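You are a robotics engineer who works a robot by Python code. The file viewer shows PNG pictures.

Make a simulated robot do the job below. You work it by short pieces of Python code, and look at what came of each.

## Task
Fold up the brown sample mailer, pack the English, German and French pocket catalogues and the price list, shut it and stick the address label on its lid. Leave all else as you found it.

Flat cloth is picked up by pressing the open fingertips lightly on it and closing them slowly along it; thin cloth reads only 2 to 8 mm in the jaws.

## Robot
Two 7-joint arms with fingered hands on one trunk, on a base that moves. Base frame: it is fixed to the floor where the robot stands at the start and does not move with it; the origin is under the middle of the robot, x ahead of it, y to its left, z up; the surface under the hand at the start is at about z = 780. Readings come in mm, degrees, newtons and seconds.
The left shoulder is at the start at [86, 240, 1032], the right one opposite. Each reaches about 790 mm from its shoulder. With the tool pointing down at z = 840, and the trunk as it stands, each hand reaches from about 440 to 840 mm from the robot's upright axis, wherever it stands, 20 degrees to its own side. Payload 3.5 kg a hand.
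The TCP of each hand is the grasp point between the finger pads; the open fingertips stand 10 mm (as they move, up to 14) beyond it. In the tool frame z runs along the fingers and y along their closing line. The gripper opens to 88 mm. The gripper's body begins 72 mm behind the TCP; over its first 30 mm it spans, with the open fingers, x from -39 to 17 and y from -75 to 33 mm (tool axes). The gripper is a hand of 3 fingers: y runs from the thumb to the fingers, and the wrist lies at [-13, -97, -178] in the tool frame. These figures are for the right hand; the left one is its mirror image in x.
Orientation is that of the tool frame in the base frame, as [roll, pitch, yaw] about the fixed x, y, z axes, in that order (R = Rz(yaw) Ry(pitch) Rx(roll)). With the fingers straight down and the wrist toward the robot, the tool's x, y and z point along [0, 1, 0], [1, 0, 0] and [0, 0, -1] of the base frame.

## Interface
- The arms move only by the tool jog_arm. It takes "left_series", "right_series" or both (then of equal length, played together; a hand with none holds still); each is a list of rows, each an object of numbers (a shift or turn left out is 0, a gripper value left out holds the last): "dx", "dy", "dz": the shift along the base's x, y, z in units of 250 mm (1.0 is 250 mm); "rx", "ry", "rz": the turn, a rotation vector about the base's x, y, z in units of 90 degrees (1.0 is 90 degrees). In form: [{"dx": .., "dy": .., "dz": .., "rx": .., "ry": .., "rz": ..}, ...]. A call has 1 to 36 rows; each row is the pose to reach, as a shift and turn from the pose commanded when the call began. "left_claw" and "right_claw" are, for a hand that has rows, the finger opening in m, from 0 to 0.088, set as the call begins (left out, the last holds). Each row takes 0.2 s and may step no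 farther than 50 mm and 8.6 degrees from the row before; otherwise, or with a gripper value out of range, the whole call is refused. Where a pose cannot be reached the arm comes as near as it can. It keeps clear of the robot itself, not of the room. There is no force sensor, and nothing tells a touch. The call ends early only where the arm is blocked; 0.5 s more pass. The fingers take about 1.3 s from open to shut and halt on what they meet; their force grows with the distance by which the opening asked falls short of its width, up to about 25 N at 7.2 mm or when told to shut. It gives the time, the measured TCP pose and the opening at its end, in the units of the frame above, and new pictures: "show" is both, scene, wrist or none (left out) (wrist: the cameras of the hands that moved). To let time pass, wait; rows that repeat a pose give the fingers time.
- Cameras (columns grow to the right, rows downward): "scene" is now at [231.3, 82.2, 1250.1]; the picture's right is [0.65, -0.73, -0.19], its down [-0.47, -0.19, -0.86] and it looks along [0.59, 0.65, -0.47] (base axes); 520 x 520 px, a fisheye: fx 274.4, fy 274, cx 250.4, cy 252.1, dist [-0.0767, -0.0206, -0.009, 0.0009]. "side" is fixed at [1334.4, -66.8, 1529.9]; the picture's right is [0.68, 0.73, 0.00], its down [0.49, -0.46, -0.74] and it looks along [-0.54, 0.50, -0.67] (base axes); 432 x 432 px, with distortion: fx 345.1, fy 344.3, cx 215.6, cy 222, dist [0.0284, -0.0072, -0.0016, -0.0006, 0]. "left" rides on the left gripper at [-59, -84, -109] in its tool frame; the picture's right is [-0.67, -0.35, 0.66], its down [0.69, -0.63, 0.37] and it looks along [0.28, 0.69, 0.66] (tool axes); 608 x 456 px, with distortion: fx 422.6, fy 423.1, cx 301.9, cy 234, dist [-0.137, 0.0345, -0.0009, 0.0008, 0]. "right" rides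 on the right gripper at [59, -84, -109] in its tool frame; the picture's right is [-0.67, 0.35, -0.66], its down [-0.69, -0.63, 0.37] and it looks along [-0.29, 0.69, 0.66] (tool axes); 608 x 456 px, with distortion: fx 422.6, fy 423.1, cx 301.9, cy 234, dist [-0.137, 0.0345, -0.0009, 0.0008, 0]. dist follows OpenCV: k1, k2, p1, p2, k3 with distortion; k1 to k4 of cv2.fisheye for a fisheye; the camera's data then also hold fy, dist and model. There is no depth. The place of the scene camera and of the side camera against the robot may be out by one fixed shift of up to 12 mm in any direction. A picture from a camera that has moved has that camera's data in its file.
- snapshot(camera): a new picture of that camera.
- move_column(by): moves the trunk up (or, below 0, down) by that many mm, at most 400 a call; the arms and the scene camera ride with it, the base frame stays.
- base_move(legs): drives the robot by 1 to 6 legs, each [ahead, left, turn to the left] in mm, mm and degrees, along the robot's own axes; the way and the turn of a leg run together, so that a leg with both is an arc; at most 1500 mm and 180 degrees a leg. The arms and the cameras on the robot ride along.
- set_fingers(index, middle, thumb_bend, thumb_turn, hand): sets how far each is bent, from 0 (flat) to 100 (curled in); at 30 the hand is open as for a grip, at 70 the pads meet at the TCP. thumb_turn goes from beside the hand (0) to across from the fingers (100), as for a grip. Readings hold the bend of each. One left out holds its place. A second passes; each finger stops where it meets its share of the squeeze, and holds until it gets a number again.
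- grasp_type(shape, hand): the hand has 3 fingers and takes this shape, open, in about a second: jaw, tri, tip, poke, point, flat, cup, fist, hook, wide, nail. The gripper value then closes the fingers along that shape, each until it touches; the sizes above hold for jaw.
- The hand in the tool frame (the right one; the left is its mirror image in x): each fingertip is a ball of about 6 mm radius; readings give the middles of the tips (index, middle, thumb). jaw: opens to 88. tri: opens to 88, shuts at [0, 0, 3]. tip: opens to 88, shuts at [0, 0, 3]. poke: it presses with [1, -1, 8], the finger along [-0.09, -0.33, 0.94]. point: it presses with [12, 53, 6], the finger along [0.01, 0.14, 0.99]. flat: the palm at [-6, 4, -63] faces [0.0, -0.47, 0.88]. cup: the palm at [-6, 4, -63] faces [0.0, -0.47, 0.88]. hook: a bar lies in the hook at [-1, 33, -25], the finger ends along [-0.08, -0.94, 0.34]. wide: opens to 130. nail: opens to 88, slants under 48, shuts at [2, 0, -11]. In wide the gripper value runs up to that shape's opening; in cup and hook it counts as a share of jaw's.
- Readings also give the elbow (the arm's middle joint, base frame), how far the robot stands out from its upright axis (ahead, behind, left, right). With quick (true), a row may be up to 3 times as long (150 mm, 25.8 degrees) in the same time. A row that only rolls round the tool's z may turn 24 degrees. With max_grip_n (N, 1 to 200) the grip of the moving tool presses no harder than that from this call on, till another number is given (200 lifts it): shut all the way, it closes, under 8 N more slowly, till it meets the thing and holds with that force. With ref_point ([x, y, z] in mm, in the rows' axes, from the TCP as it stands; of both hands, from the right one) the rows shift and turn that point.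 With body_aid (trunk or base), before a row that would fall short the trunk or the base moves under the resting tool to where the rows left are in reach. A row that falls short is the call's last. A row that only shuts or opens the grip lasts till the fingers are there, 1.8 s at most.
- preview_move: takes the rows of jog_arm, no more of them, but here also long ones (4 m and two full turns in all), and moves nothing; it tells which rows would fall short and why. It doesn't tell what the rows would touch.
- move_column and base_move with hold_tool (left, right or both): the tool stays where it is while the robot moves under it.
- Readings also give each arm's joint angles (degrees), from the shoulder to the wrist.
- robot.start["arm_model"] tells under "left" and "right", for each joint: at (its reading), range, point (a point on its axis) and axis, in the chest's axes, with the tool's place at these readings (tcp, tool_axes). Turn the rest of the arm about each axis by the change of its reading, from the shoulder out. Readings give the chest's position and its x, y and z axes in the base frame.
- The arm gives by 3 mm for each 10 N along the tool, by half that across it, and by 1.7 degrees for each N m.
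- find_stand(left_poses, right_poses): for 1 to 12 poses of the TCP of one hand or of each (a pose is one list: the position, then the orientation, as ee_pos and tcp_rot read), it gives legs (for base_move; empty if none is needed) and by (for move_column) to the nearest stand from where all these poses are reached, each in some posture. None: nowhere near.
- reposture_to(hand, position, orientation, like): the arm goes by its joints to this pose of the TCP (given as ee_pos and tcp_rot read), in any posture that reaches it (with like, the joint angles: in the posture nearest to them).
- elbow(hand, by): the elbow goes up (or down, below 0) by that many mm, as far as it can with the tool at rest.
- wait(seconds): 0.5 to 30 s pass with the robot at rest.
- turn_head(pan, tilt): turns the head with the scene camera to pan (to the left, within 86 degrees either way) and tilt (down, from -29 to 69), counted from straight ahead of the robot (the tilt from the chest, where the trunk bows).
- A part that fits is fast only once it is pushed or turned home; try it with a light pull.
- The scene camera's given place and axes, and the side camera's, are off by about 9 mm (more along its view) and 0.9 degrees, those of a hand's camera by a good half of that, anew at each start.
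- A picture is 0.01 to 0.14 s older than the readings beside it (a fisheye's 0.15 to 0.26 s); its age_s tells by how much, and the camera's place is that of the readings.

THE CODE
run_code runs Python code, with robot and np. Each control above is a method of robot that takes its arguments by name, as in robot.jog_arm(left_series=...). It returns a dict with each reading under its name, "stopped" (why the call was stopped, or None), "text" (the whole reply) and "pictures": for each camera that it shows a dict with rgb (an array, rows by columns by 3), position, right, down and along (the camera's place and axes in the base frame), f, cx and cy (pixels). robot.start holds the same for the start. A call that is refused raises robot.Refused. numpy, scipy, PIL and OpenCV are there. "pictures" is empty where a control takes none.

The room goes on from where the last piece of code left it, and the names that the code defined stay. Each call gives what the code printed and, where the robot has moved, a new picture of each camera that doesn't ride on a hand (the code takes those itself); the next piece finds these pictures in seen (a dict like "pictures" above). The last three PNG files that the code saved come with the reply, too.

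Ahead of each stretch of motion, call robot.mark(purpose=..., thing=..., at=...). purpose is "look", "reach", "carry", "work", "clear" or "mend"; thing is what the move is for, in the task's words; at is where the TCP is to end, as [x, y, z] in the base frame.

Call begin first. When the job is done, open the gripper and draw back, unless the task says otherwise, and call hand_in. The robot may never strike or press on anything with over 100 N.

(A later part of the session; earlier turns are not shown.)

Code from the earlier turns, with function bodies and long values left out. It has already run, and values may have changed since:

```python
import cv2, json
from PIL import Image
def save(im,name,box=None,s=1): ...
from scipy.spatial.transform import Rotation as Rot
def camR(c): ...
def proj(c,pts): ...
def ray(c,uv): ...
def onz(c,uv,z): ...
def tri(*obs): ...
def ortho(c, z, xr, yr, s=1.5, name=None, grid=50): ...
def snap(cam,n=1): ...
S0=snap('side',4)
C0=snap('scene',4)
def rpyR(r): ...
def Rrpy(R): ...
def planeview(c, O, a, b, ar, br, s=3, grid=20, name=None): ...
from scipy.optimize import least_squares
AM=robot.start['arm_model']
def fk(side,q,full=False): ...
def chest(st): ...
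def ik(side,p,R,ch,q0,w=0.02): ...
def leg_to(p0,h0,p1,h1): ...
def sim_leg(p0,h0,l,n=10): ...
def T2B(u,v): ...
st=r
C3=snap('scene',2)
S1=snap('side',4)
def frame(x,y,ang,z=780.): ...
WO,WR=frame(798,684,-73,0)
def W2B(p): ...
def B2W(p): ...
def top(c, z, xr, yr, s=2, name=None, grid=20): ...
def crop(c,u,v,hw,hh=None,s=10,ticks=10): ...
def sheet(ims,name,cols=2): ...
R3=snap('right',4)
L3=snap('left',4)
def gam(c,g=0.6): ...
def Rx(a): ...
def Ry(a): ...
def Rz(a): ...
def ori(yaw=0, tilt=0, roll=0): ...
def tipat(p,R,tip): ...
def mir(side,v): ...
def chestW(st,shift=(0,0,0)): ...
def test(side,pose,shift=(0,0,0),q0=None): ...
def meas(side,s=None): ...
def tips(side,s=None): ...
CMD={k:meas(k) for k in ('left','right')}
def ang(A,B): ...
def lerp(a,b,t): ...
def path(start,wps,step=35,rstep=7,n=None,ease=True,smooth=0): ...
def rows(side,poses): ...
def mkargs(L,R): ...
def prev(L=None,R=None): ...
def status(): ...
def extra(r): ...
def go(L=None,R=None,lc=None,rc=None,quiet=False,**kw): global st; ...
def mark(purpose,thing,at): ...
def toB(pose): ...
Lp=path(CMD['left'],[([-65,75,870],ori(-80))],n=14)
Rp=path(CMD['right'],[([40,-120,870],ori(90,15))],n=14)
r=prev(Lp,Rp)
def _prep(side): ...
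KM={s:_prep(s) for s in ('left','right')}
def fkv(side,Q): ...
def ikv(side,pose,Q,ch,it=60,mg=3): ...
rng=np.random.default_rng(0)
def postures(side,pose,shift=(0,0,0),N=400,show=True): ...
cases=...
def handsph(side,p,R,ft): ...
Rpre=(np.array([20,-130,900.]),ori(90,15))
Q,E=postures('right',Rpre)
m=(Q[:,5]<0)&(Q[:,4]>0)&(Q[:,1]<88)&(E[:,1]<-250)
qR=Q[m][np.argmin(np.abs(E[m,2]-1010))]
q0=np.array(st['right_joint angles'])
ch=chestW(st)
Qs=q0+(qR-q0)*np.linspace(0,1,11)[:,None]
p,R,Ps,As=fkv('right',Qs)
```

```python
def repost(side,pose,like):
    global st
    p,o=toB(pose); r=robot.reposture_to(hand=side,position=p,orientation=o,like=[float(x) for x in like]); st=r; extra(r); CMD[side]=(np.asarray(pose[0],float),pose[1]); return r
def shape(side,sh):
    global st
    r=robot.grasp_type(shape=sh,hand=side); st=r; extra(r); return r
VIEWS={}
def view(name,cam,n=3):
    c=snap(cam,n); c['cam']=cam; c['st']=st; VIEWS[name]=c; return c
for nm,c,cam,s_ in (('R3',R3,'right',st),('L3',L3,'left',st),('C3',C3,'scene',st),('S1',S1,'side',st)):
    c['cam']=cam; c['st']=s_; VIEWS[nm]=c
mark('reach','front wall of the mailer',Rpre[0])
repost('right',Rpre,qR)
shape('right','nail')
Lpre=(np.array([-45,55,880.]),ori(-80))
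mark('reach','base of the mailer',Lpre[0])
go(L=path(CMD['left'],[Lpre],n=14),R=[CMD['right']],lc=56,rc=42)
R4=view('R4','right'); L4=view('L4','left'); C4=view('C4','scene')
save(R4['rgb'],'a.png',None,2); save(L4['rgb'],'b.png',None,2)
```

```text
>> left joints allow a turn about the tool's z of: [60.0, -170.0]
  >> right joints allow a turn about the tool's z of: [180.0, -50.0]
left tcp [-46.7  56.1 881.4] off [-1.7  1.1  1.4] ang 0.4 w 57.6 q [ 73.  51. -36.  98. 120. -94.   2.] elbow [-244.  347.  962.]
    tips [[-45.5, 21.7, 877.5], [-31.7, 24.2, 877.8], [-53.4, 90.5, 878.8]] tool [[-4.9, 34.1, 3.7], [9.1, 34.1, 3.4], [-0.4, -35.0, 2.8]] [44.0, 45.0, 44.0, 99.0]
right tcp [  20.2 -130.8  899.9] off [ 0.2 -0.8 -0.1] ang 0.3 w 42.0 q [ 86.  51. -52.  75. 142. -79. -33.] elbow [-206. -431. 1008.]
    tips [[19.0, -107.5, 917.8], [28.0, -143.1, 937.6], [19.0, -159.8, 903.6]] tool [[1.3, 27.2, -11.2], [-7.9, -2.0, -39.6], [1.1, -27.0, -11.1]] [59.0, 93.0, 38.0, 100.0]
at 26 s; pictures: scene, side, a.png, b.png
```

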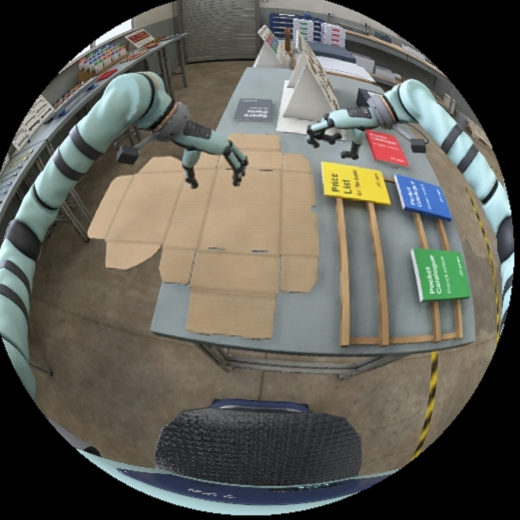

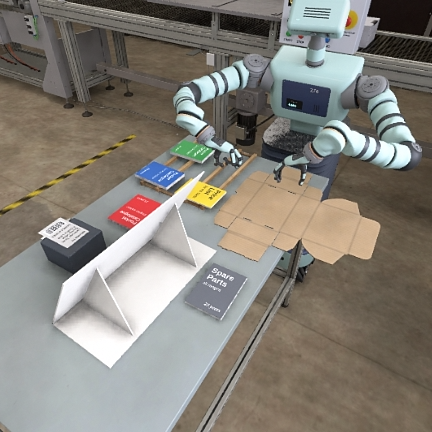

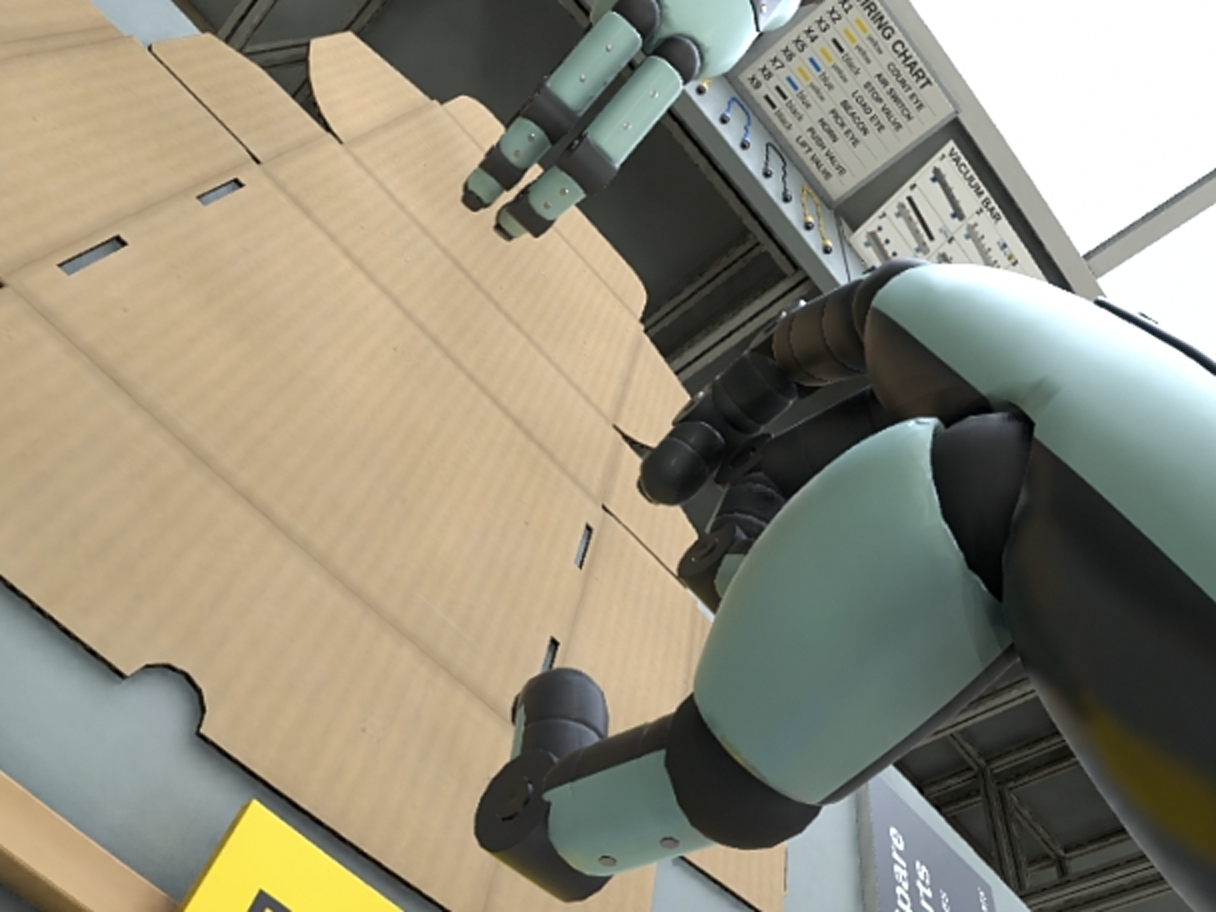

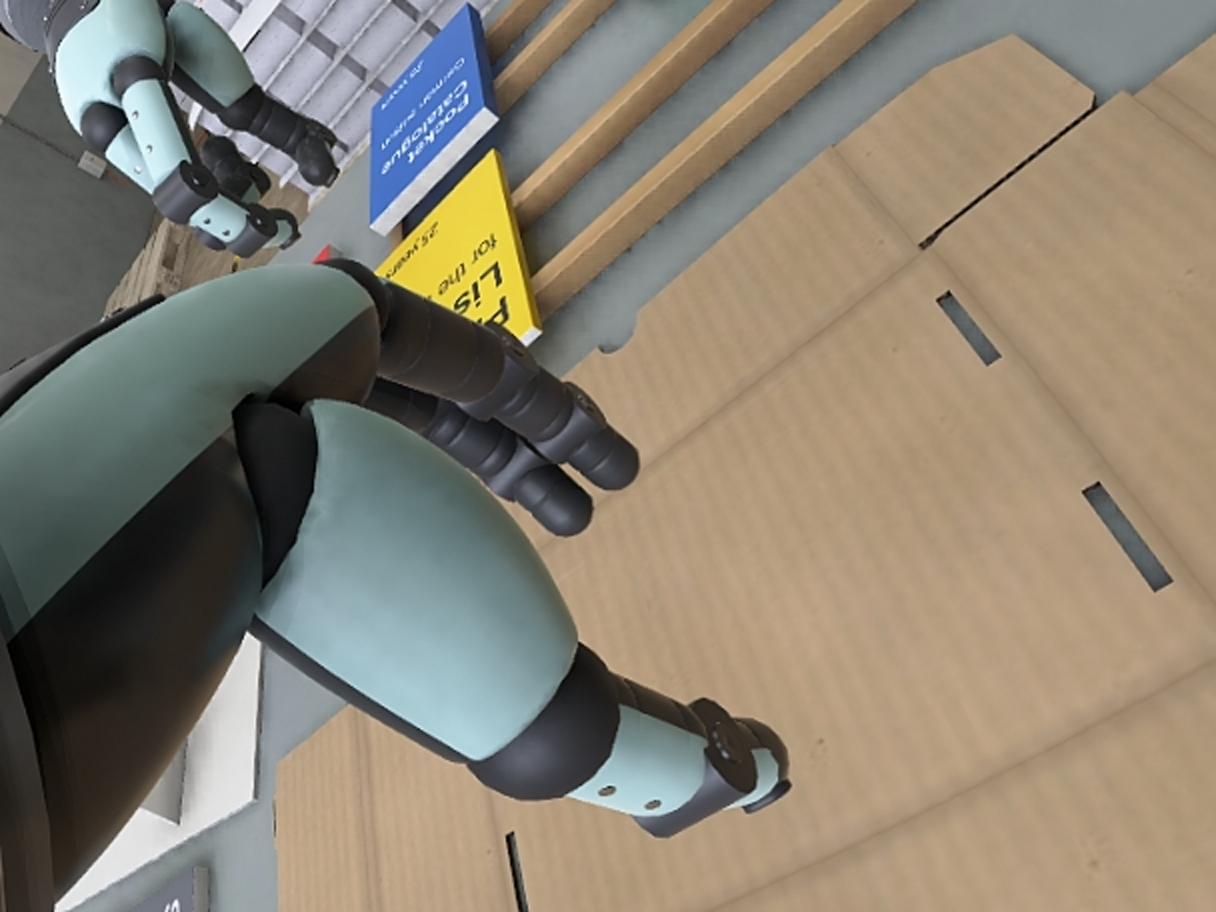

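```python
sheet([crop(R4,u,v,24,s=8) for u,v in ((46,127),(110,95),(292,273),(276,328),(82,348),(130,80),(75,22),(171,70),(303,255),(127,402),(165,20),(320,160))],'a.png',3)
sheet([crop(L4,u,v,30,s=6.4) for u,v in ((484,164),(563,268),(258,435),(460,122),(310,165),(508,20),(548,50),(417,73),(265,168),(250,70),(187,112),(140,380))],'b.png',3)
sheet([crop(gam(R4),u,v,32,s=8) for u,v in ((280,360),(335,240),(245,100))]+[crop(gam(L4),u,v,32,s=8) for u,v in ((372,388),(295,240),(150,100))],'c.png',3)
```

```text
at 26 s; pictures: a.png, b.png, c.png
```

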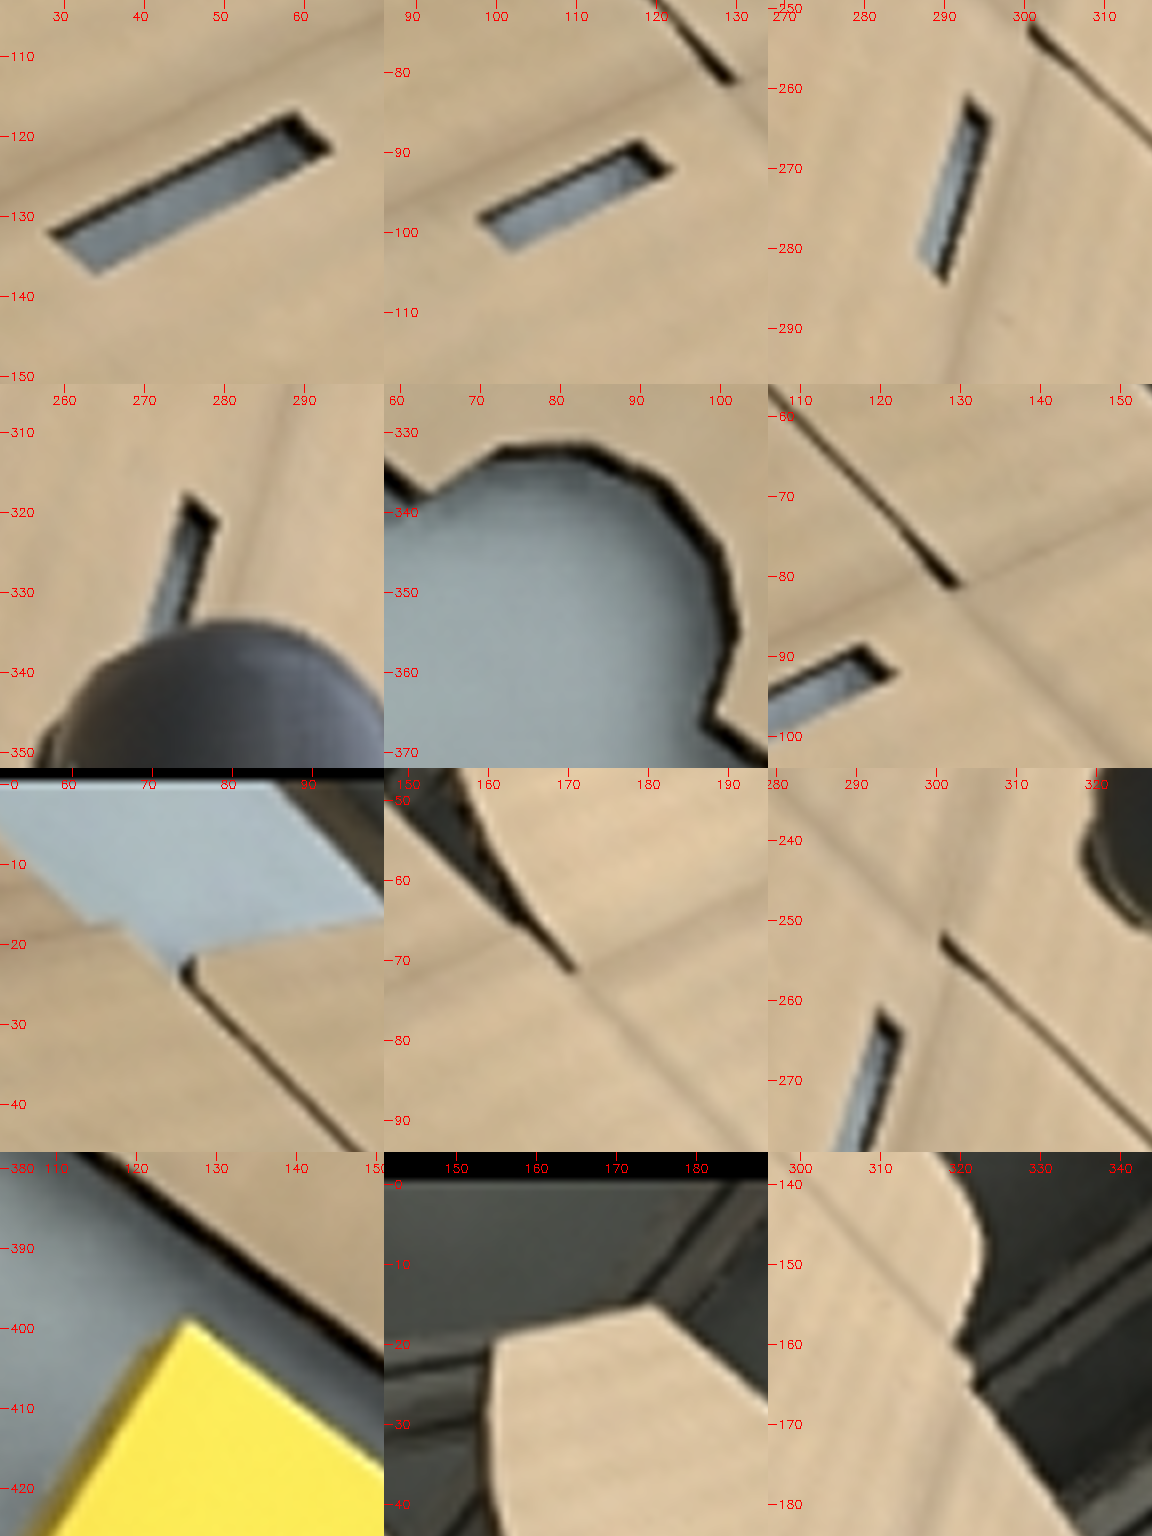

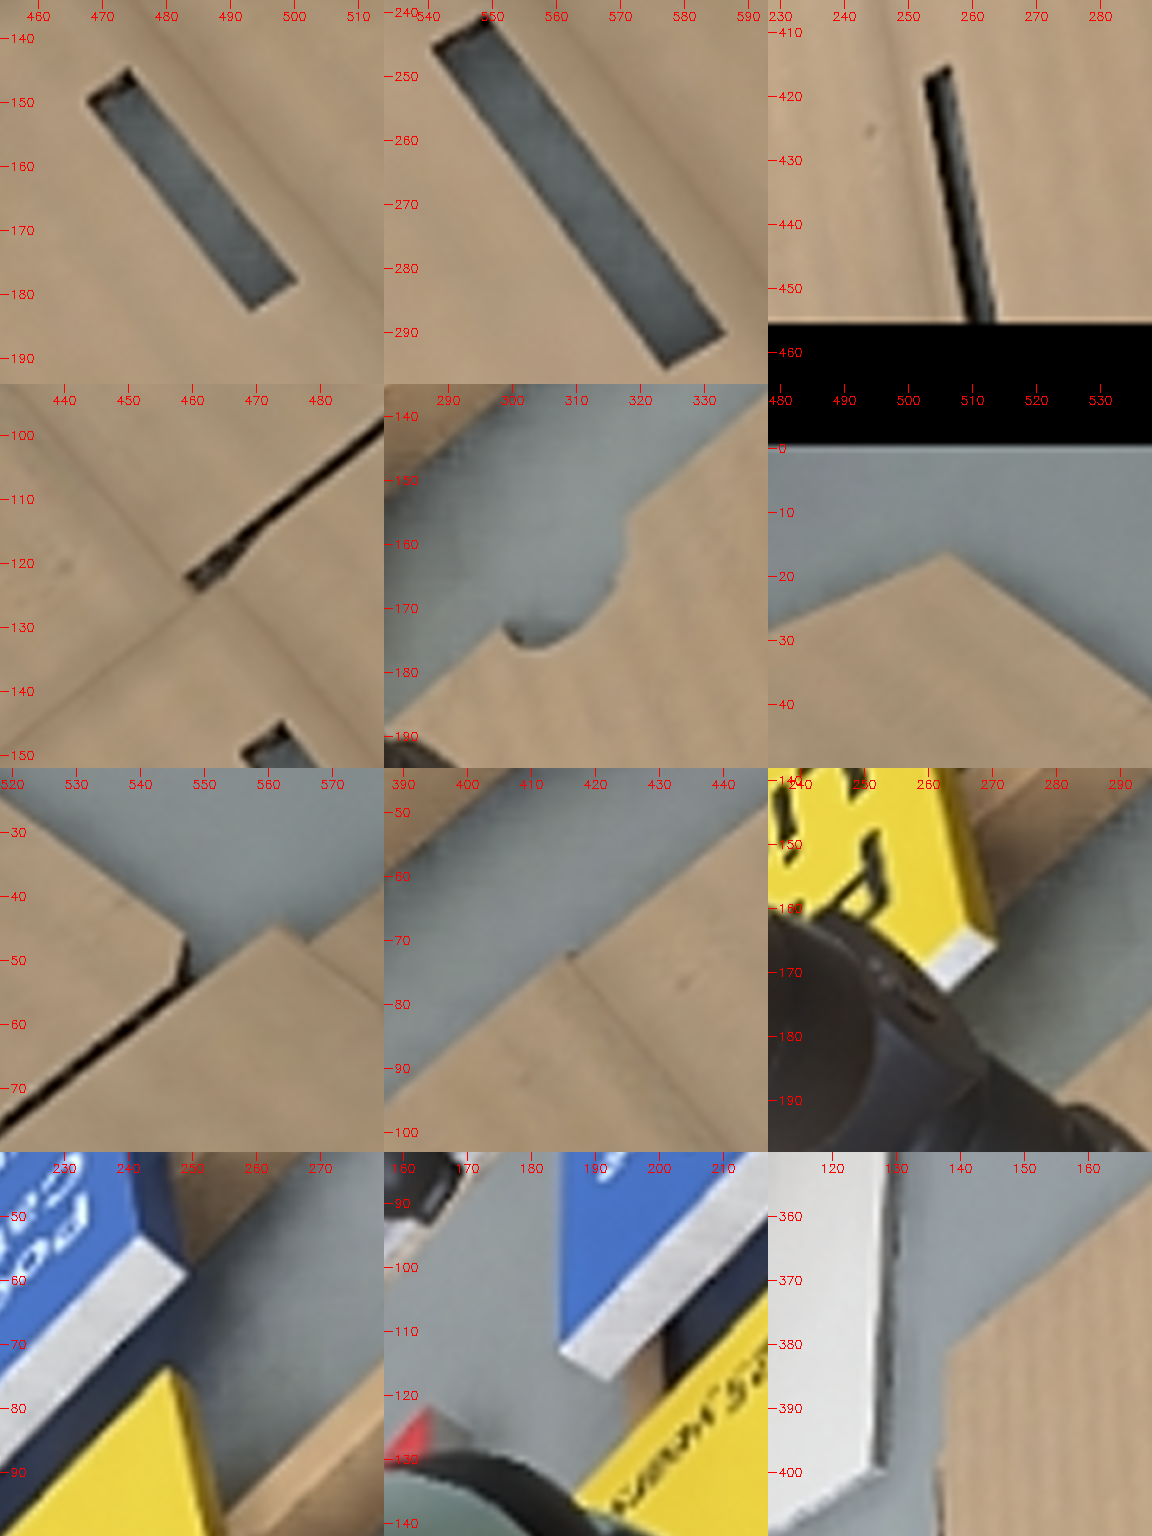

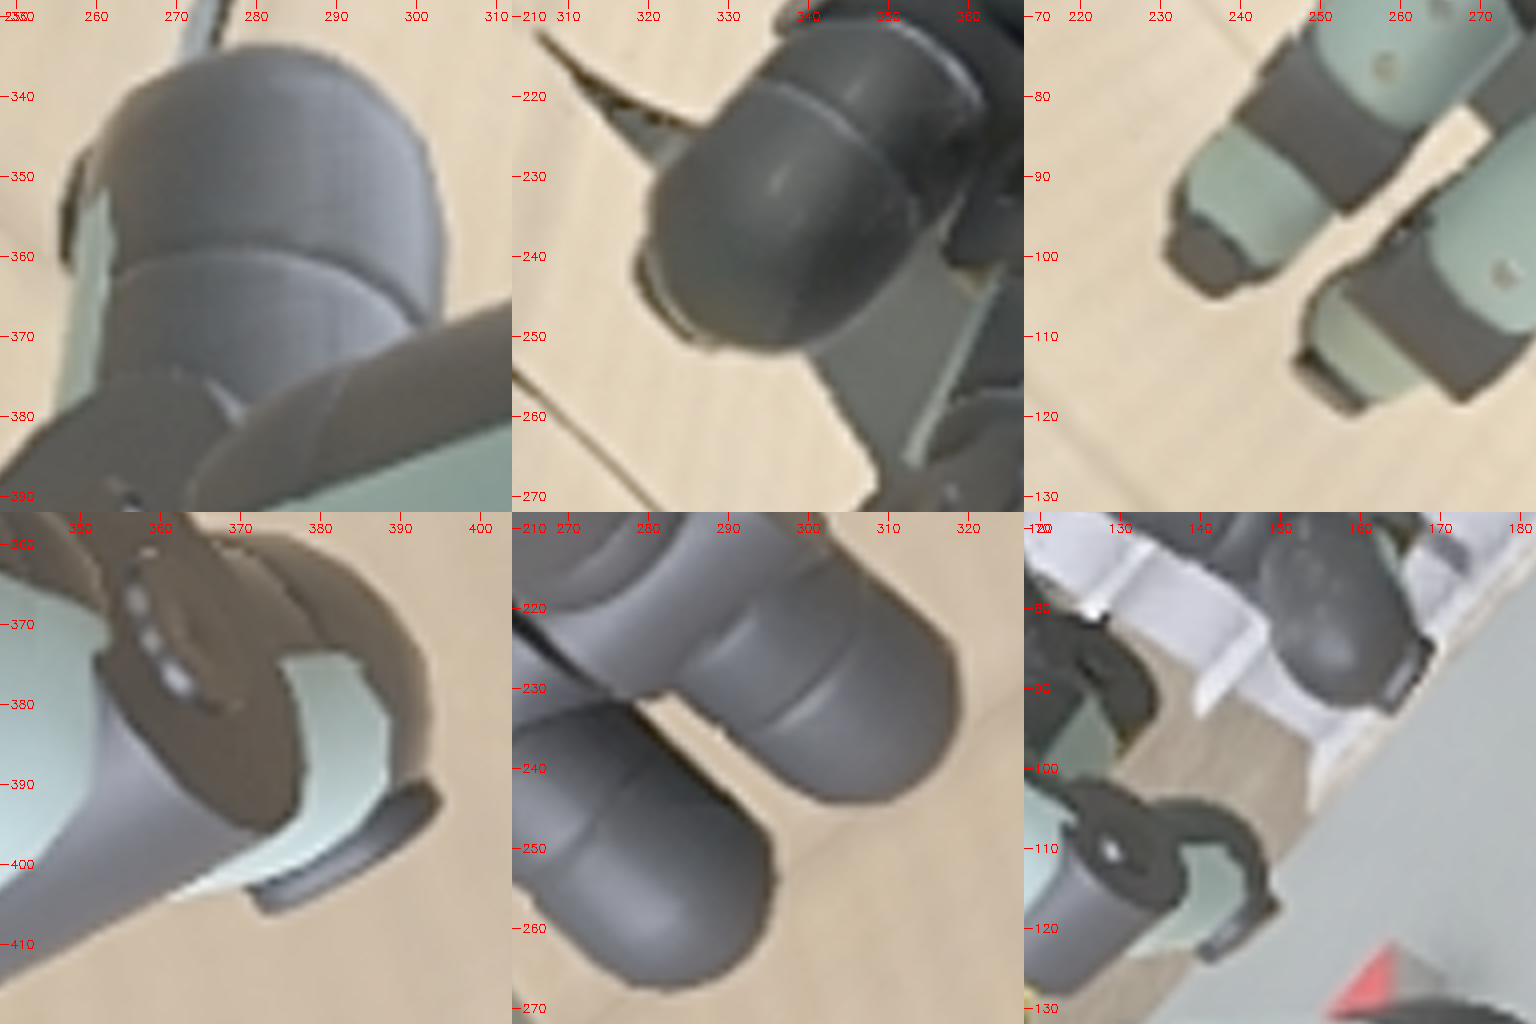

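```python
OBS={'R3':{'NB++':(50.3,288.0),'NB-+':(45.7,292.4),'NB+-':(82.6,315.1),'NB--':(78.4,319.8),'NF++':(130.7,354.9),'NF-+':(126.7,359.5),'NF+-':(160.4,378.4),'NF--':(157.1,383.6),
 'FB++':(200.6,143.7),'FB-+':(198.6,145.7),'FB+-':(221.1,164.5),'FB--':(219.2,166.7),'FF++':(251.4,195.8),'FF-+':(249.7,198.1),'FF+-':(270.4,215.5),'FF--':(269.0,218.0),
 'no+':(291.8,336),'no-':(283.3,352.8),'*bNL':(425.3,431.8),'*bFL':(440.8,362.3),'*yNR':(402.8,412.8)},
'R4':{'NF--':(27.9,132.2),'NF-+':(58.6,116.9),'NF++':(63.9,121.8),'NF+-':(34.1,137.5),'NB--':(97.4,98.1),'NB-+':(117.8,88.5),'NB++':(122.5,92.1),'NB+-':(102,102.8),
 'FB-+':(293,260.8),'FB++':(296.1,264.4),'FB+-':(289.9,284.8),'FB--':(286.8,281),'FF-+':(275.3,317.5),'FF++':(279.4,321.3),'no-':(63.5,338),'no+':(99,365.6),'*dust':(174.6,14.8),'*yNL':(126.4,398.8)},
'L4':{'NF+-':(467.4,149.5),'NF--':(474,144.5),'NF-+':(500.6,177.9),'NF++':(493.4,182.9),'NB+-':(540.2,245.2),'NB--':(549.6,240.5),'NB-+':(586.6,290),'NB++':(577.2,296),
 'FB+-':(252.2,417.2),'FB--':(256.6,415.2),'no-':(318,155.8),'no+':(298.4,172.5),'*yNL':(266.1,162.8),'*bNL':(241.7,53.1),'*yNR':(246.1,73.6),'*bFL':(184.3,113.1)},
'L3':{'*dust':(577.5,228.8)}}
TOBS=[('R4','right',2,(281.5,355.2)),('R4','right',0,(336.3,235.7)),('R4','left',0,(240,94)),('R4','left',1,(257,110)),
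('L4','left',0,(305,230.5)),('L4','left',1,(282,253.4)),('L4','left',2,(373,381)),('L4','right',0,(157.5,83.8)),('L4','right',2,(139.5,113)),
('R3','right',0,(322.3,207.5)),('R3','right',1,(342.8,230.5)),('R3','right',2,(219.7,431.5)),('L3','left',0,(290.8,207.5)),('L3','left',1,(271,230.7)),('L3','left',2,(395.8,425.5))]
CAL={k:np.zeros(6) for k in ('left','right','scene','side')}
def cal(c,x=None):
    x=CAL[c['cam']] if x is None else x; M=camR(c); d=dict(c)
    d['position']=c['position']+x[:3]@M; M2=Rot.from_rotvec(np.radians(x[3:])).as_matrix()@M
    d['right'],d['down'],d['along']=M2; return d
names=sorted({k for o in OBS.values() for k in o}); 
def unpack(x):
    pts={}; i=13
    for n in names:
        if n[0]=='*': pts[n]=x[i:i+3]; i+=3
        else: pts[n]=np.r_[x[i:i+2],x[12]]; i+=2
    return {'left':x[:6],'right':x[6:12]},pts,x[i:].reshape(-1,6)
x0=[0]*12+[782]
for n in names:
    ob=[(VIEWS[v],OBS[v][n]) for v in OBS if n in OBS[v]]
    x0+=list(B2W(tri(*ob)[0])) if n[0]=='*' else list(B2W(onz(*ob[0],782))[:2])
vn=list(OBS); x0+=[0]*6*len(vn)
def res(x,useT=1,show=False):
    cs,pts,dv=unpack(x); o=[]
    for j,v in enumerate(vn):
        c=cal(VIEWS[v],cs[VIEWS[v]['cam']]+dv[j]); e=proj(c,W2B([pts[n] for n in OBS[v]]))-np.array(list(OBS[v].values())); o+=list(e.ravel()/0.5)
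        if show: print(v,np.abs(e).max(),e.std(),dv[j].round(2))
    for v,s_,i,uv in TOBS:
        c=VIEWS[v]; e=proj(cal(c,cs[c['cam']]+dv[vn.index(v)]),W2B(tips(s_,c['st'])[i]))-uv; o+=list(useT*e/2.0)
        if show: print(v,s_,i,e)
    o+=list(x[:12]/np.tile([4,4,4,.5,.5,.5],2)); o+=list((dv/[.4,.4,.4,.1,.1,.1]).ravel())
    return np.array(o)
for u in (0,1):
    s=least_squares(res,x0,args=(u,)); cs,pts,dv=unpack(s.x); print('useT',u,cs,'z',s.x[12],'sd z',np.sqrt(np.linalg.inv(s.jac.T@s.jac)[12,12])); res(s.x,u,True)
print({k:v.round(1).tolist() for k,v in pts.items()})
```

```text
useT 0 {'left': array([-2.8,  7. , -2.1, -0.2,  0.4, -0.1]), 'right': array([ 0.2,  3.8, -0.1,  0.4,  0. ,  0.2])} z 783.2251262512726 sd z 3.612093155594251
R3 0.7241887609343962 0.21817158629392536 [-0.   0.1 -0.   0.   0.  -0.1]
R4 0.40577651826274064 0.14913769345364405 [ 0.  -0.   0.  -0.  -0.   0.1]
L4 0.9441402834330574 0.21685396568951631 [-0.1  0.1  0.  -0.   0.   0. ]
L3 0.06075901174904175 0.01469563061350243 [ 0.  0. -0.  0. -0. -0.]
R4 right 2 [-2.7  3.5]
R4 right 0 [-0.8  1.8]
R4 left 0 [ 2.5 -1.1]
R4 left 1 [ 1.7 -2.3]
L4 left 0 [-3.8 -1.5]
L4 left 1 [-3.6 -1.5]
L4 left 2 [-5.3 -1. ]
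L4 right 0 [-19.2  27.5]
L4 right 2 [ 19.3 -30.4]
R3 right 0 [4.  0.7]
R3 right 1 [2.2 1.5]
R3 right 2 [ 7.8 -0.7]
L3 left 0 [-2.   1.2]
L3 left 1 [-2.6 -0.2]
L3 left 2 [-6.9 -0.9]
useT 1 {'left': array([-4.8,  7.4, -1.9, -0.4,  0.2, -0.1]), 'right': array([ 0.9,  3.9, -0.5,  0.5, -0. ,  0.1])} z 784.1308960636757 sd z 0.5126539436245021
R3 0.7224807521812409 0.22762062306208533 [ 0.4 -0.1  0.3  0.1  0.  -0.1]
R4 0.49118194584903563 0.17258202309567852 [-0.4  0.1 -0.3 -0.  -0.   0.1]
L4 0.9387264824488852 0.2257164849093284 [-0.1 -0.  -0.1 -0.   0.   0. ]
L3 0.011838416837463228 0.0028640129913810597 [ 0.   0.1  0.1  0.  -0.  -0. ]
R4 right 2 [-3.5  1.9]
R4 right 0 [-1.9  0.9]
R4 left 0 [ 1.6 -1.1]
R4 left 1 [ 0.8 -2.4]
L4 left 0 [-0.4 -0.6]
L4 left 1 [-0.4 -0.6]
L4 left 2 [-0.2 -0.3]
L4 right 0 [-17.6  28.5]
L4 right 2 [ 20.5 -29.4]
R3 right 0 [1.2 0.4]
R3 right 1 [-0.5  1.1]
R3 right 2 [ 4.2 -1.1]
L3 left 0 [1.2 1.6]
L3 left 1 [0.5 0.2]
L3 left 2 [-1.  -0.6]
{'*bFL': [110.8, -330.9, 806.7], '*bNL': [7.1, -323.9, 807.9], '*dust': [-174.1, 267.1, 784.7], '*yNL': [15.5, -140.3, 802.2], '*yNR': [10.1, -285.3, 803.6], 'FB++': [93.6, 69.1, 784.1], 'FB+-': [93.9, 39.3, 784.1], 'FB-+': [89.2, 69.2, 784.1], 'FB--': [89.5, 39.5, 784.1], 'FF++': [94.3, -6.3, 784.1], 'FF+-': [94.6, -35.9, 784.1], 'FF-+': [89.8, -6.3, 784.1], 'FF--': [90.4, -36.3, 784.1], 'NB++': [-114.6, 67.7, 784.1], 'NB+-': [-114.3, 37.6, 784.1], 'NB-+': [-119.2, 67.5, 784.1], 'NB--': [-119.0, 38.0, 784.1], 'NF++': [-114.0, -8.1, 784.1], 'NF+-': [-113.7, -37.8, 784.1], 'NF-+': [-118.6, -8.0, 784.1], 'NF--': [-118.4, -38.0, 784.1], 'no+': [-0.3, -125.0, 784.1], 'no-': [-22.1, -124.9, 784.1]}
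at 26 s; pictures: none, as the robot has not moved
```

```python
TOBS=[t for t in TOBS if not(t[0]=='L4' and t[1]=='right')]+[('L4','right',2,(157.5,83.8)),('L4','right',0,(139.5,113))]
s=least_squares(res,x0,args=(1,)); cs,pts,dv=unpack(s.x); print({k:v.round(2).tolist() for k,v in cs.items()},'z',s.x[12],'sd z',np.sqrt(np.linalg.inv(s.jac.T@s.jac)[12,12])); res(s.x,1,True)
print({k:v.round(1).tolist() for k,v in pts.items()})
CAL.update({k:np.array(v) for k,v in cs.items()}); PTS=pts; ZB=s.x[12]
top(cal(R4),ZB,(-280,280),(-220,360),2,'a.png'); top(cal(R3),ZB,(-280,280),(-220,360),2,'b.png');
sheet([crop(C4,u,v,20,s=9.6) for u,v in ((218,248),(261,251),(267,170),(325,196),(152,330),(475,341),(90,237),(107,266))]+[crop(S1,u,v,20,s=9.6) for u,v in ((282,189),(258,223),(329,178),(227,191))],'c.png',4)
```

```text
{'left': [-4.49, 6.84, -1.68, -0.24, 0.23, -0.13], 'right': [0.95, 4.06, -0.17, 0.43, 0.01, 0.13]} z 784.138776103833 sd z 0.5123913291658959
R3 0.749655572061954 0.22773401725958875 [ 0.4 -0.1  0.3  0.1  0.  -0.1]
R4 0.47279721140787956 0.1699820013678434 [-0.4  0.1 -0.3 -0.  -0.   0.1]
L4 0.9748159365402103 0.21832755112830934 [-0.  -0.1 -0.1 -0.   0.   0. ]
L3 0.05309993726837092 0.012830130379128946 [-0.   0.1  0.   0.  -0.  -0. ]
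R4 right 2 [-3.8  1.9]
R4 right 0 [-2.   0.8]
R4 left 0 [ 1.6 -1.3]
R4 left 1 [ 0.9 -2.5]
L4 left 0 [-0.7 -0.2]
L4 left 1 [-0.6 -0.1]
L4 left 2 [-0.6  0.8]
R3 right 0 [1.3 0.2]
R3 right 1 [-0.4  1. ]
R3 right 2 [ 3.9 -0.9]
L3 left 0 [1.  1.4]
L3 left 1 [0.3 0.1]
L3 left 2 [-1.2 -0.1]
L4 right 2 [ 2.3 -0.5]
L4 right 0 [ 0.1 -0.8]
{'*bFL': [111.6, -331.0, 806.2], '*bNL': [7.9, -324.3, 807.3], '*dust': [-174.3, 267.7, 784.4], '*yNL': [15.6, -140.1, 802.1], '*yNR': [10.8, -285.6, 803.1], 'FB++': [93.5, 69.2, 784.1], 'FB+-': [93.9, 39.4, 784.1], 'FB-+': [89.1, 69.3, 784.1], 'FB--': [89.5, 39.6, 784.1], 'FF++': [94.3, -6.1, 784.1], 'FF+-': [94.6, -35.8, 784.1], 'FF-+': [89.8, -6.1, 784.1], 'FF--': [90.4, -36.1, 784.1], 'NB++': [-114.6, 67.5, 784.1], 'NB+-': [-114.2, 37.5, 784.1], 'NB-+': [-119.2, 67.3, 784.1], 'NB--': [-118.9, 37.9, 784.1], 'NF++': [-113.8, -8.1, 784.1], 'NF+-': [-113.5, -37.8, 784.1], 'NF-+': [-118.4, -8.0, 784.1], 'NF--': [-118.2, -37.9, 784.1], 'no+': [-0.2, -124.8, 784.1], 'no-': [-21.9, -124.7, 784.1]}
at 26 s; pictures: a.png, b.png, c.png
```

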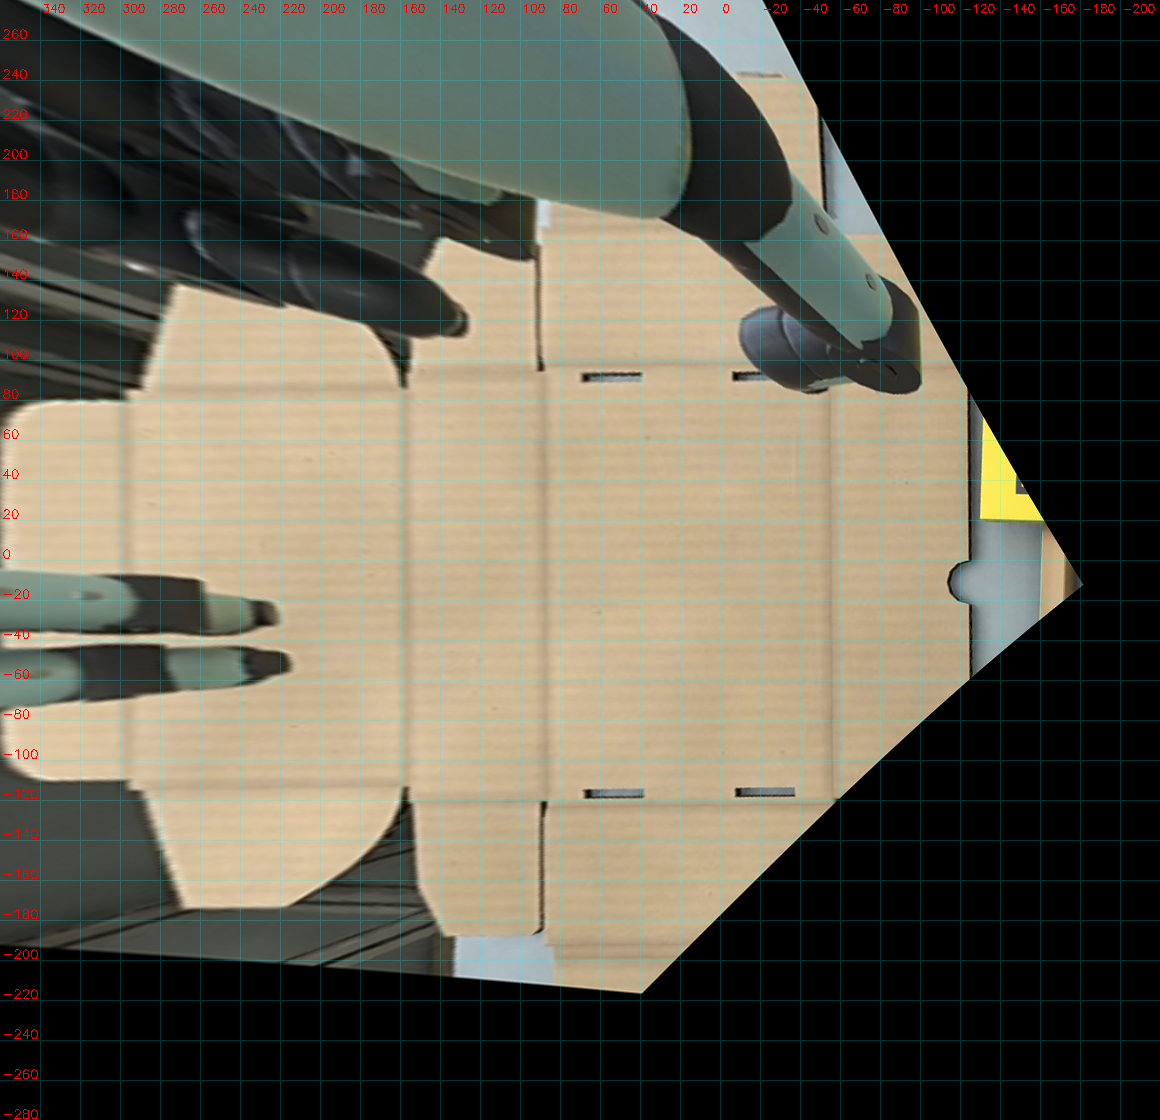

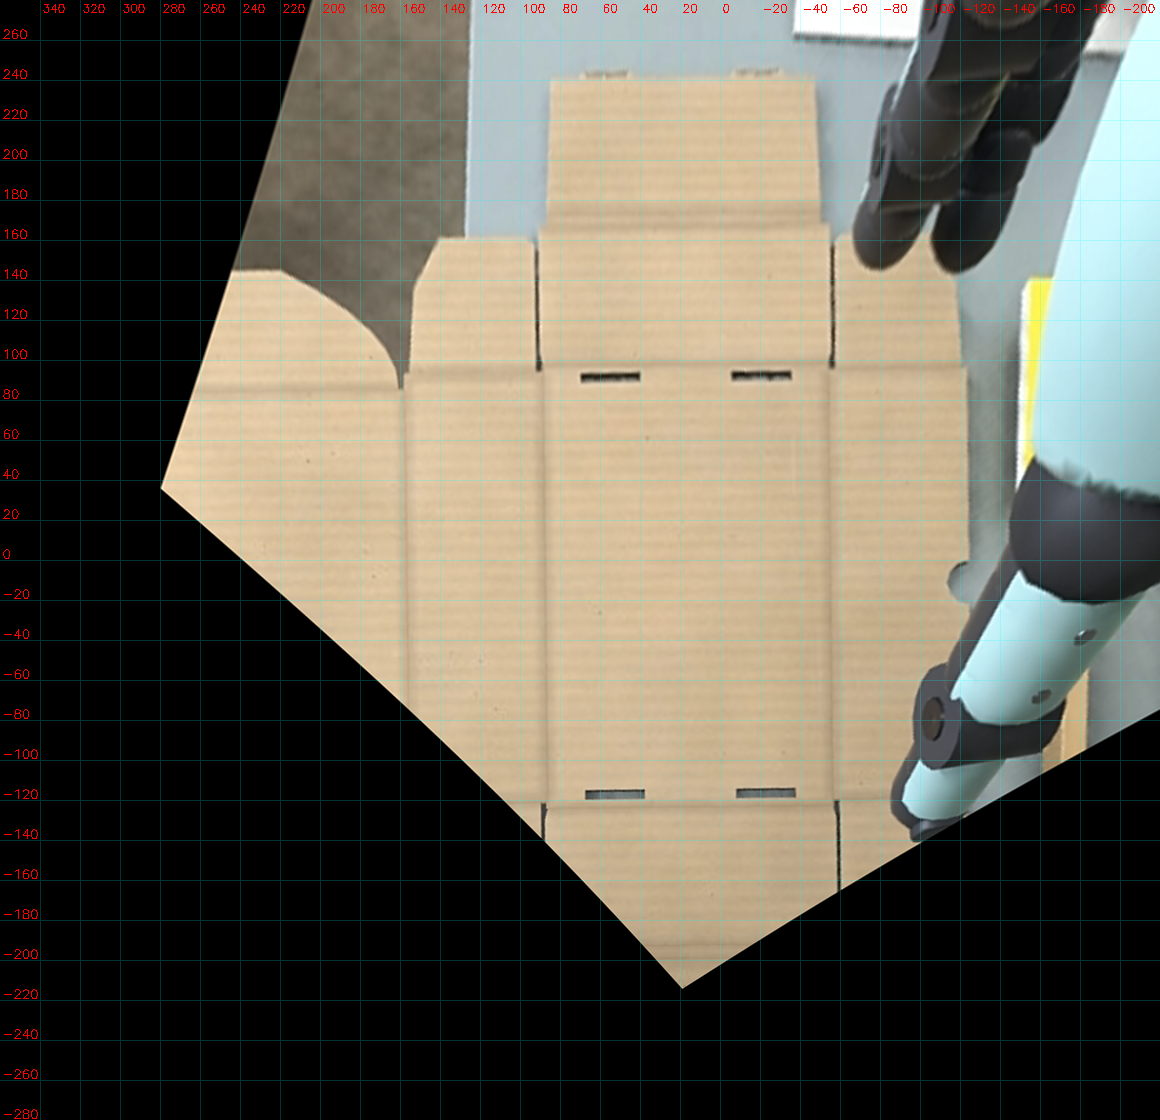

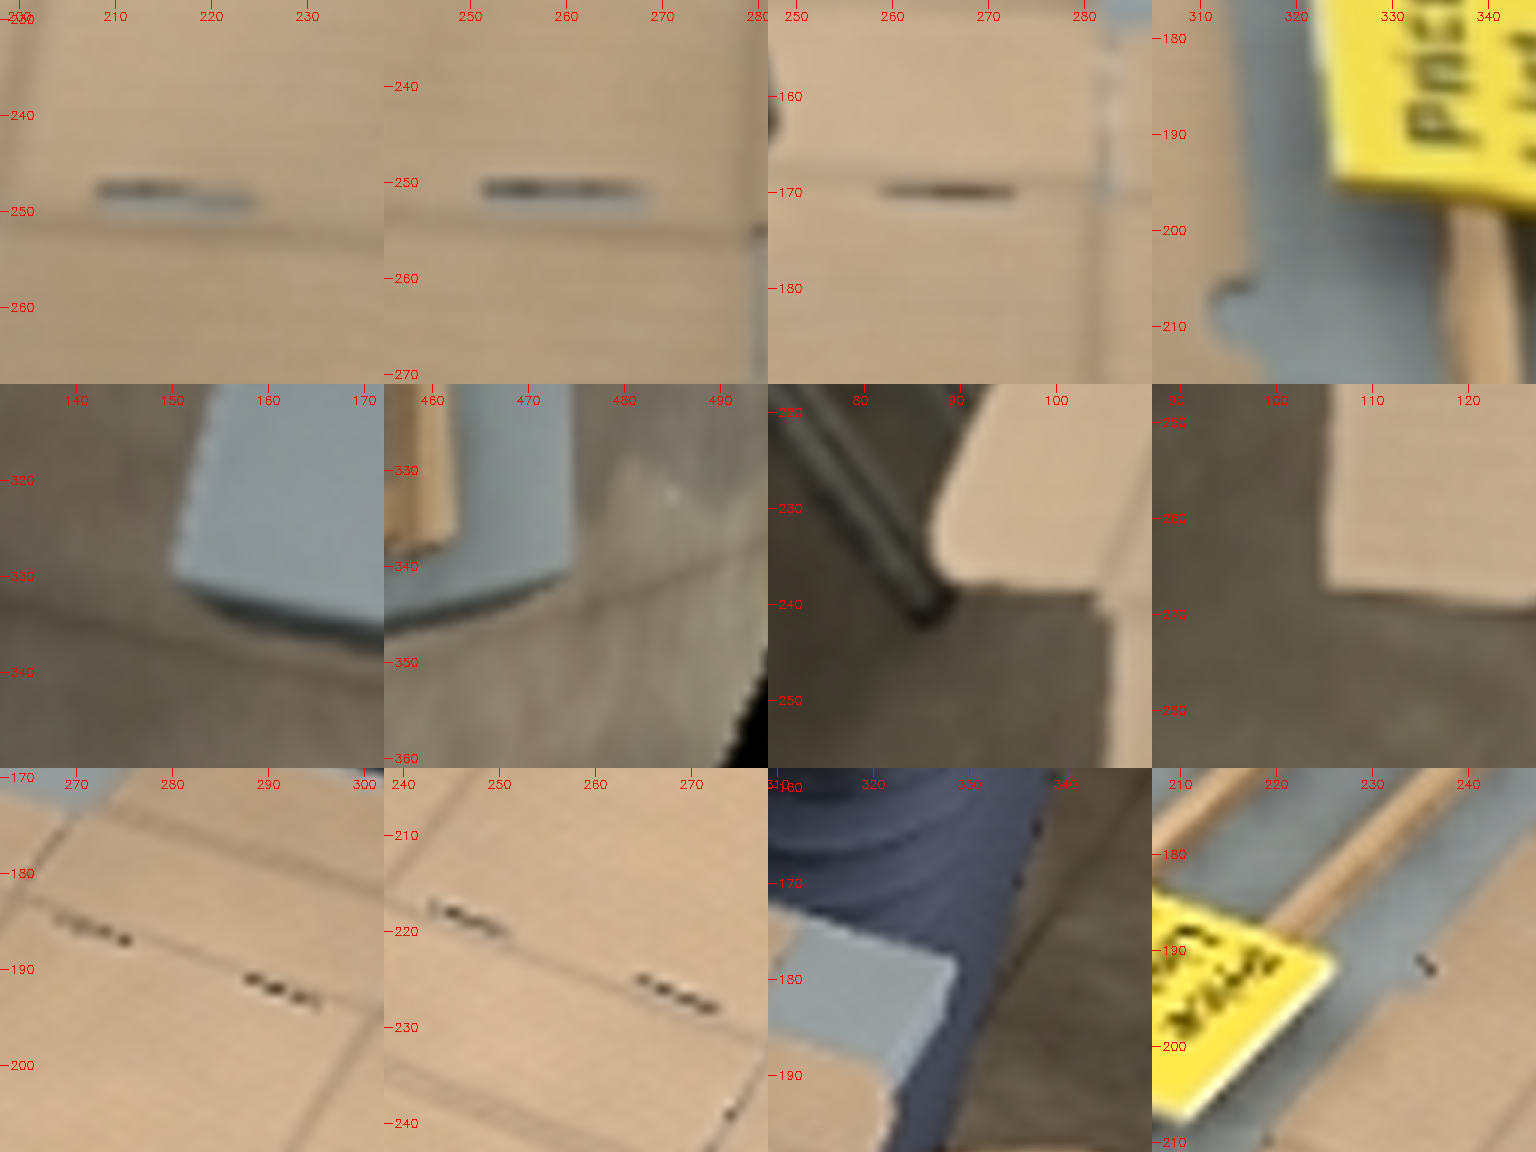

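```python
# flat outline of each panel (box frame), parent, hinge point and hinge axis (positive = folding up/in)
PAN={'base':(None,None,None,[(-109.7,-71.3),(109.7,-71.3),(109.7,71.3),(-109.7,71.3)]),
'front':('base',(0,-71.3),(-1,0,0),[(-108.2,-71.3),(108.2,-71.3),(108.2,-140.5),(11,-140.5),(8,-133),(0,-130),(-8,-133),(-11,-140.5),(-108.2,-140.5)]),
'back':('base',(0,71.3),(1,0,0),[(-108.2,71.3),(108.2,71.3),(108.2,141.3),(-108.2,141.3)]),
'lid':('back',(0,141.3),(1,0,0),[(-99.5,141.3),(99.5,141.3),(99.5,280.8),(-99.5,280.8)]),
'tuck':('lid',(0,280.8),(1,0,0),[(-95,280.8),(95,280.8),(95,327),(90,339),(78,344.5),(-78,344.5),(-90,339),(-95,327)])}
for sg,n in ((1,'F'),(-1,'N')):
    ax=(0,-sg,0)
    PAN['ef'+n]=('front',(sg*108.2,0),ax,[(sg*108.2,-74.5),(sg*171,-74.5),(sg*174.7,-78),(sg*174.7,-124),(sg*150,-137),(sg*108.2,-139.5)])
    PAN['eb'+n]=('back',(sg*108.2,0),ax,[(sg*108.2,74.5),(sg*171,74.5),(sg*174.7,78),(sg*174.7,124),(sg*150,137),(sg*108.2,139.5)])
    PAN['out'+n]=('base',(sg*109.7,0),ax,[(sg*109.7,-72.5),(sg*179.7,-72.5),(sg*179.7,72.5),(sg*109.7,72.5)])
    PAN['sp'+n]=('out'+n,(sg*179.7,0),ax,[(sg*179.7,-68),(sg*186.2,-68),(sg*186.2,68),(sg*179.7,68)])
    PAN['in'+n]=('sp'+n,(sg*186.2,0),ax,[(sg*186.2,-68),(sg*254.2,-66),(sg*254.2,-49),(sg*256.7,-48),(sg*256.7,-28),(sg*254.2,-27),(sg*254.2,27),(sg*256.7,28),(sg*256.7,48),(sg*254.2,49),(sg*254.2,66),(sg*186.2,68)])
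    PAN['d'+n]=('lid',(sg*99.5,0),ax,[(sg*99.5,143),(sg*114,147),(sg*128,157),(sg*146,180),(sg*160,203),(sg*160,252),(sg*99.5,272)])
BOX={'x':-12.2,'y':15.7,'a':0.4}; BOX.update({k:0. for k in PAN if k!='base'})
def panT(n,B=None):
    B=B or BOX; par,hp,ax,_=PAN[n]; T=np.eye(4)
    if par is None:
        T[:3,:3]=Rz(B['a'])@Ry(B.get('pitch',0))@Rx(B.get('roll',0)); T[:3,3]=[B['x'],B['y'],ZB+B.get('dz',0)]; return T
    R=Rot.from_rotvec(np.radians(B[n])*np.array(ax,float)).as_matrix(); h=np.array([hp[0],hp[1],-1.])
    T[:3,:3]=R; T[:3,3]=h-R@h; return panT(par,B)@T
def bp(n,xy,h=0,B=None):
    xy=np.array(xy,float); T=panT(n,B); q=np.concatenate([xy,np.full(xy.shape[:-1]+(1,),float(h))],-1); return q@T[:3,:3].T+T[:3,3]
def dens(P_,k=8):
    P_=np.array(P_,float); Q=np.roll(P_,-1,0); return np.concatenate([np.linspace(a,b,k,endpoint=False) for a,b in zip(P_,Q)])
def overlay(c,name=None,B=None,s=2,box=None,only=None,col=(255,0,0)):
    cc=cal(c); im=np.asarray(c['rgb']); x0,y0,x1,y1=box or (0,0,im.shape[1],im.shape[0])
    o=crop(c,(x0+x1)/2,(y0+y1)/2,(x1-x0)/2,(y1-y0)/2,s,ticks=50 if s<4 else 20)
    polys=[bp(n,dens(PAN[n][3]),0,B) for n in (only or PAN)]
    if only is None: polys+=[bp('base',dens([(a*101.8,b*23),(a*106.3,b*23),(a*106.3,b*53),(a*101.8,b*53)],2),0,B) for a in (1,-1) for b in (1,-1)]
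    for P_ in polys:
        uv=(proj(cc,W2B(P_))-[x0,y0])*s
        for a,b in zip(uv,np.roll(uv,-1,0)):
            if max(np.abs(a).max(),np.abs(b).max())<5000: cv2.line(o,tuple((a*4).astype(int)),tuple((b*4).astype(int)),col,1,cv2.LINE_AA,2)
    if name: Image.fromarray(o).save(name)
    return o
def calib(c,pairs,sp):
    f=lambda x:np.r_[((proj(cal(c,x),W2B([p for p,_ in pairs]))-np.array([u for _,u in pairs]))/0.5).ravel(),x/np.array([sp]*3+[.7]*3)]
    s=least_squares(f,np.zeros(6)); print(c['cam'],s.x.round(2).tolist(),(s.fun[:-6]*.5).reshape(-1,2).round(1).tolist()); CAL[c['cam']]=s.x
sl=lambda a,b:bp('base',(a*104.1,b*38))
calib(C4,[(sl(-1,1),(216.4,248.5)),(sl(-1,-1),(260,251.1)),(sl(1,-1),(265.8,170.1)),(PTS['*yNL'],(323.8,194.3)),(PTS['*dust'],(105.3,267)),(PTS['no+'],(315.6,205))],9)
calib(S1,[(sl(-1,-1),(271.6,186)),(sl(-1,1),(291.4,192.3)),(sl(1,-1),(246.8,218.8)),(sl(1,1),(268.6,226.6)),(PTS['*yNL'],(226.3,191.5))],9)
overlay(C4,'a.png',s=4,box=(70,100,370,360)); overlay(S1,'b.png',s=5,box=(190,140,400,290)); overlay(L4,'c.png')
print('table corners',B2W(onz(cal(C4),(150,330),ZB-2)),B2W(onz(cal(C4),(474.5,340),ZB-2)))
```

```text
scene [-5.02, 3.37, 9.73, 0.44, -0.2, -0.31] [[0.0, 0.1], [-0.1, 0.2], [0.4, 0.3], [-0.0, -0.4], [0.0, -0.1], [-0.2, -0.0]]
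side [6.26, 1.53, -3.57, -0.19, -0.62, -0.06] [[-0.1, -0.0], [-0.0, -0.1], [0.2, 0.1], [0.0, 0.2], [-0.1, -0.3]]
table corners [-277.1  141.1  782.1] [-296.5 -500.9  782.1]
at 26 s; pictures: a.png, b.png, c.png
```

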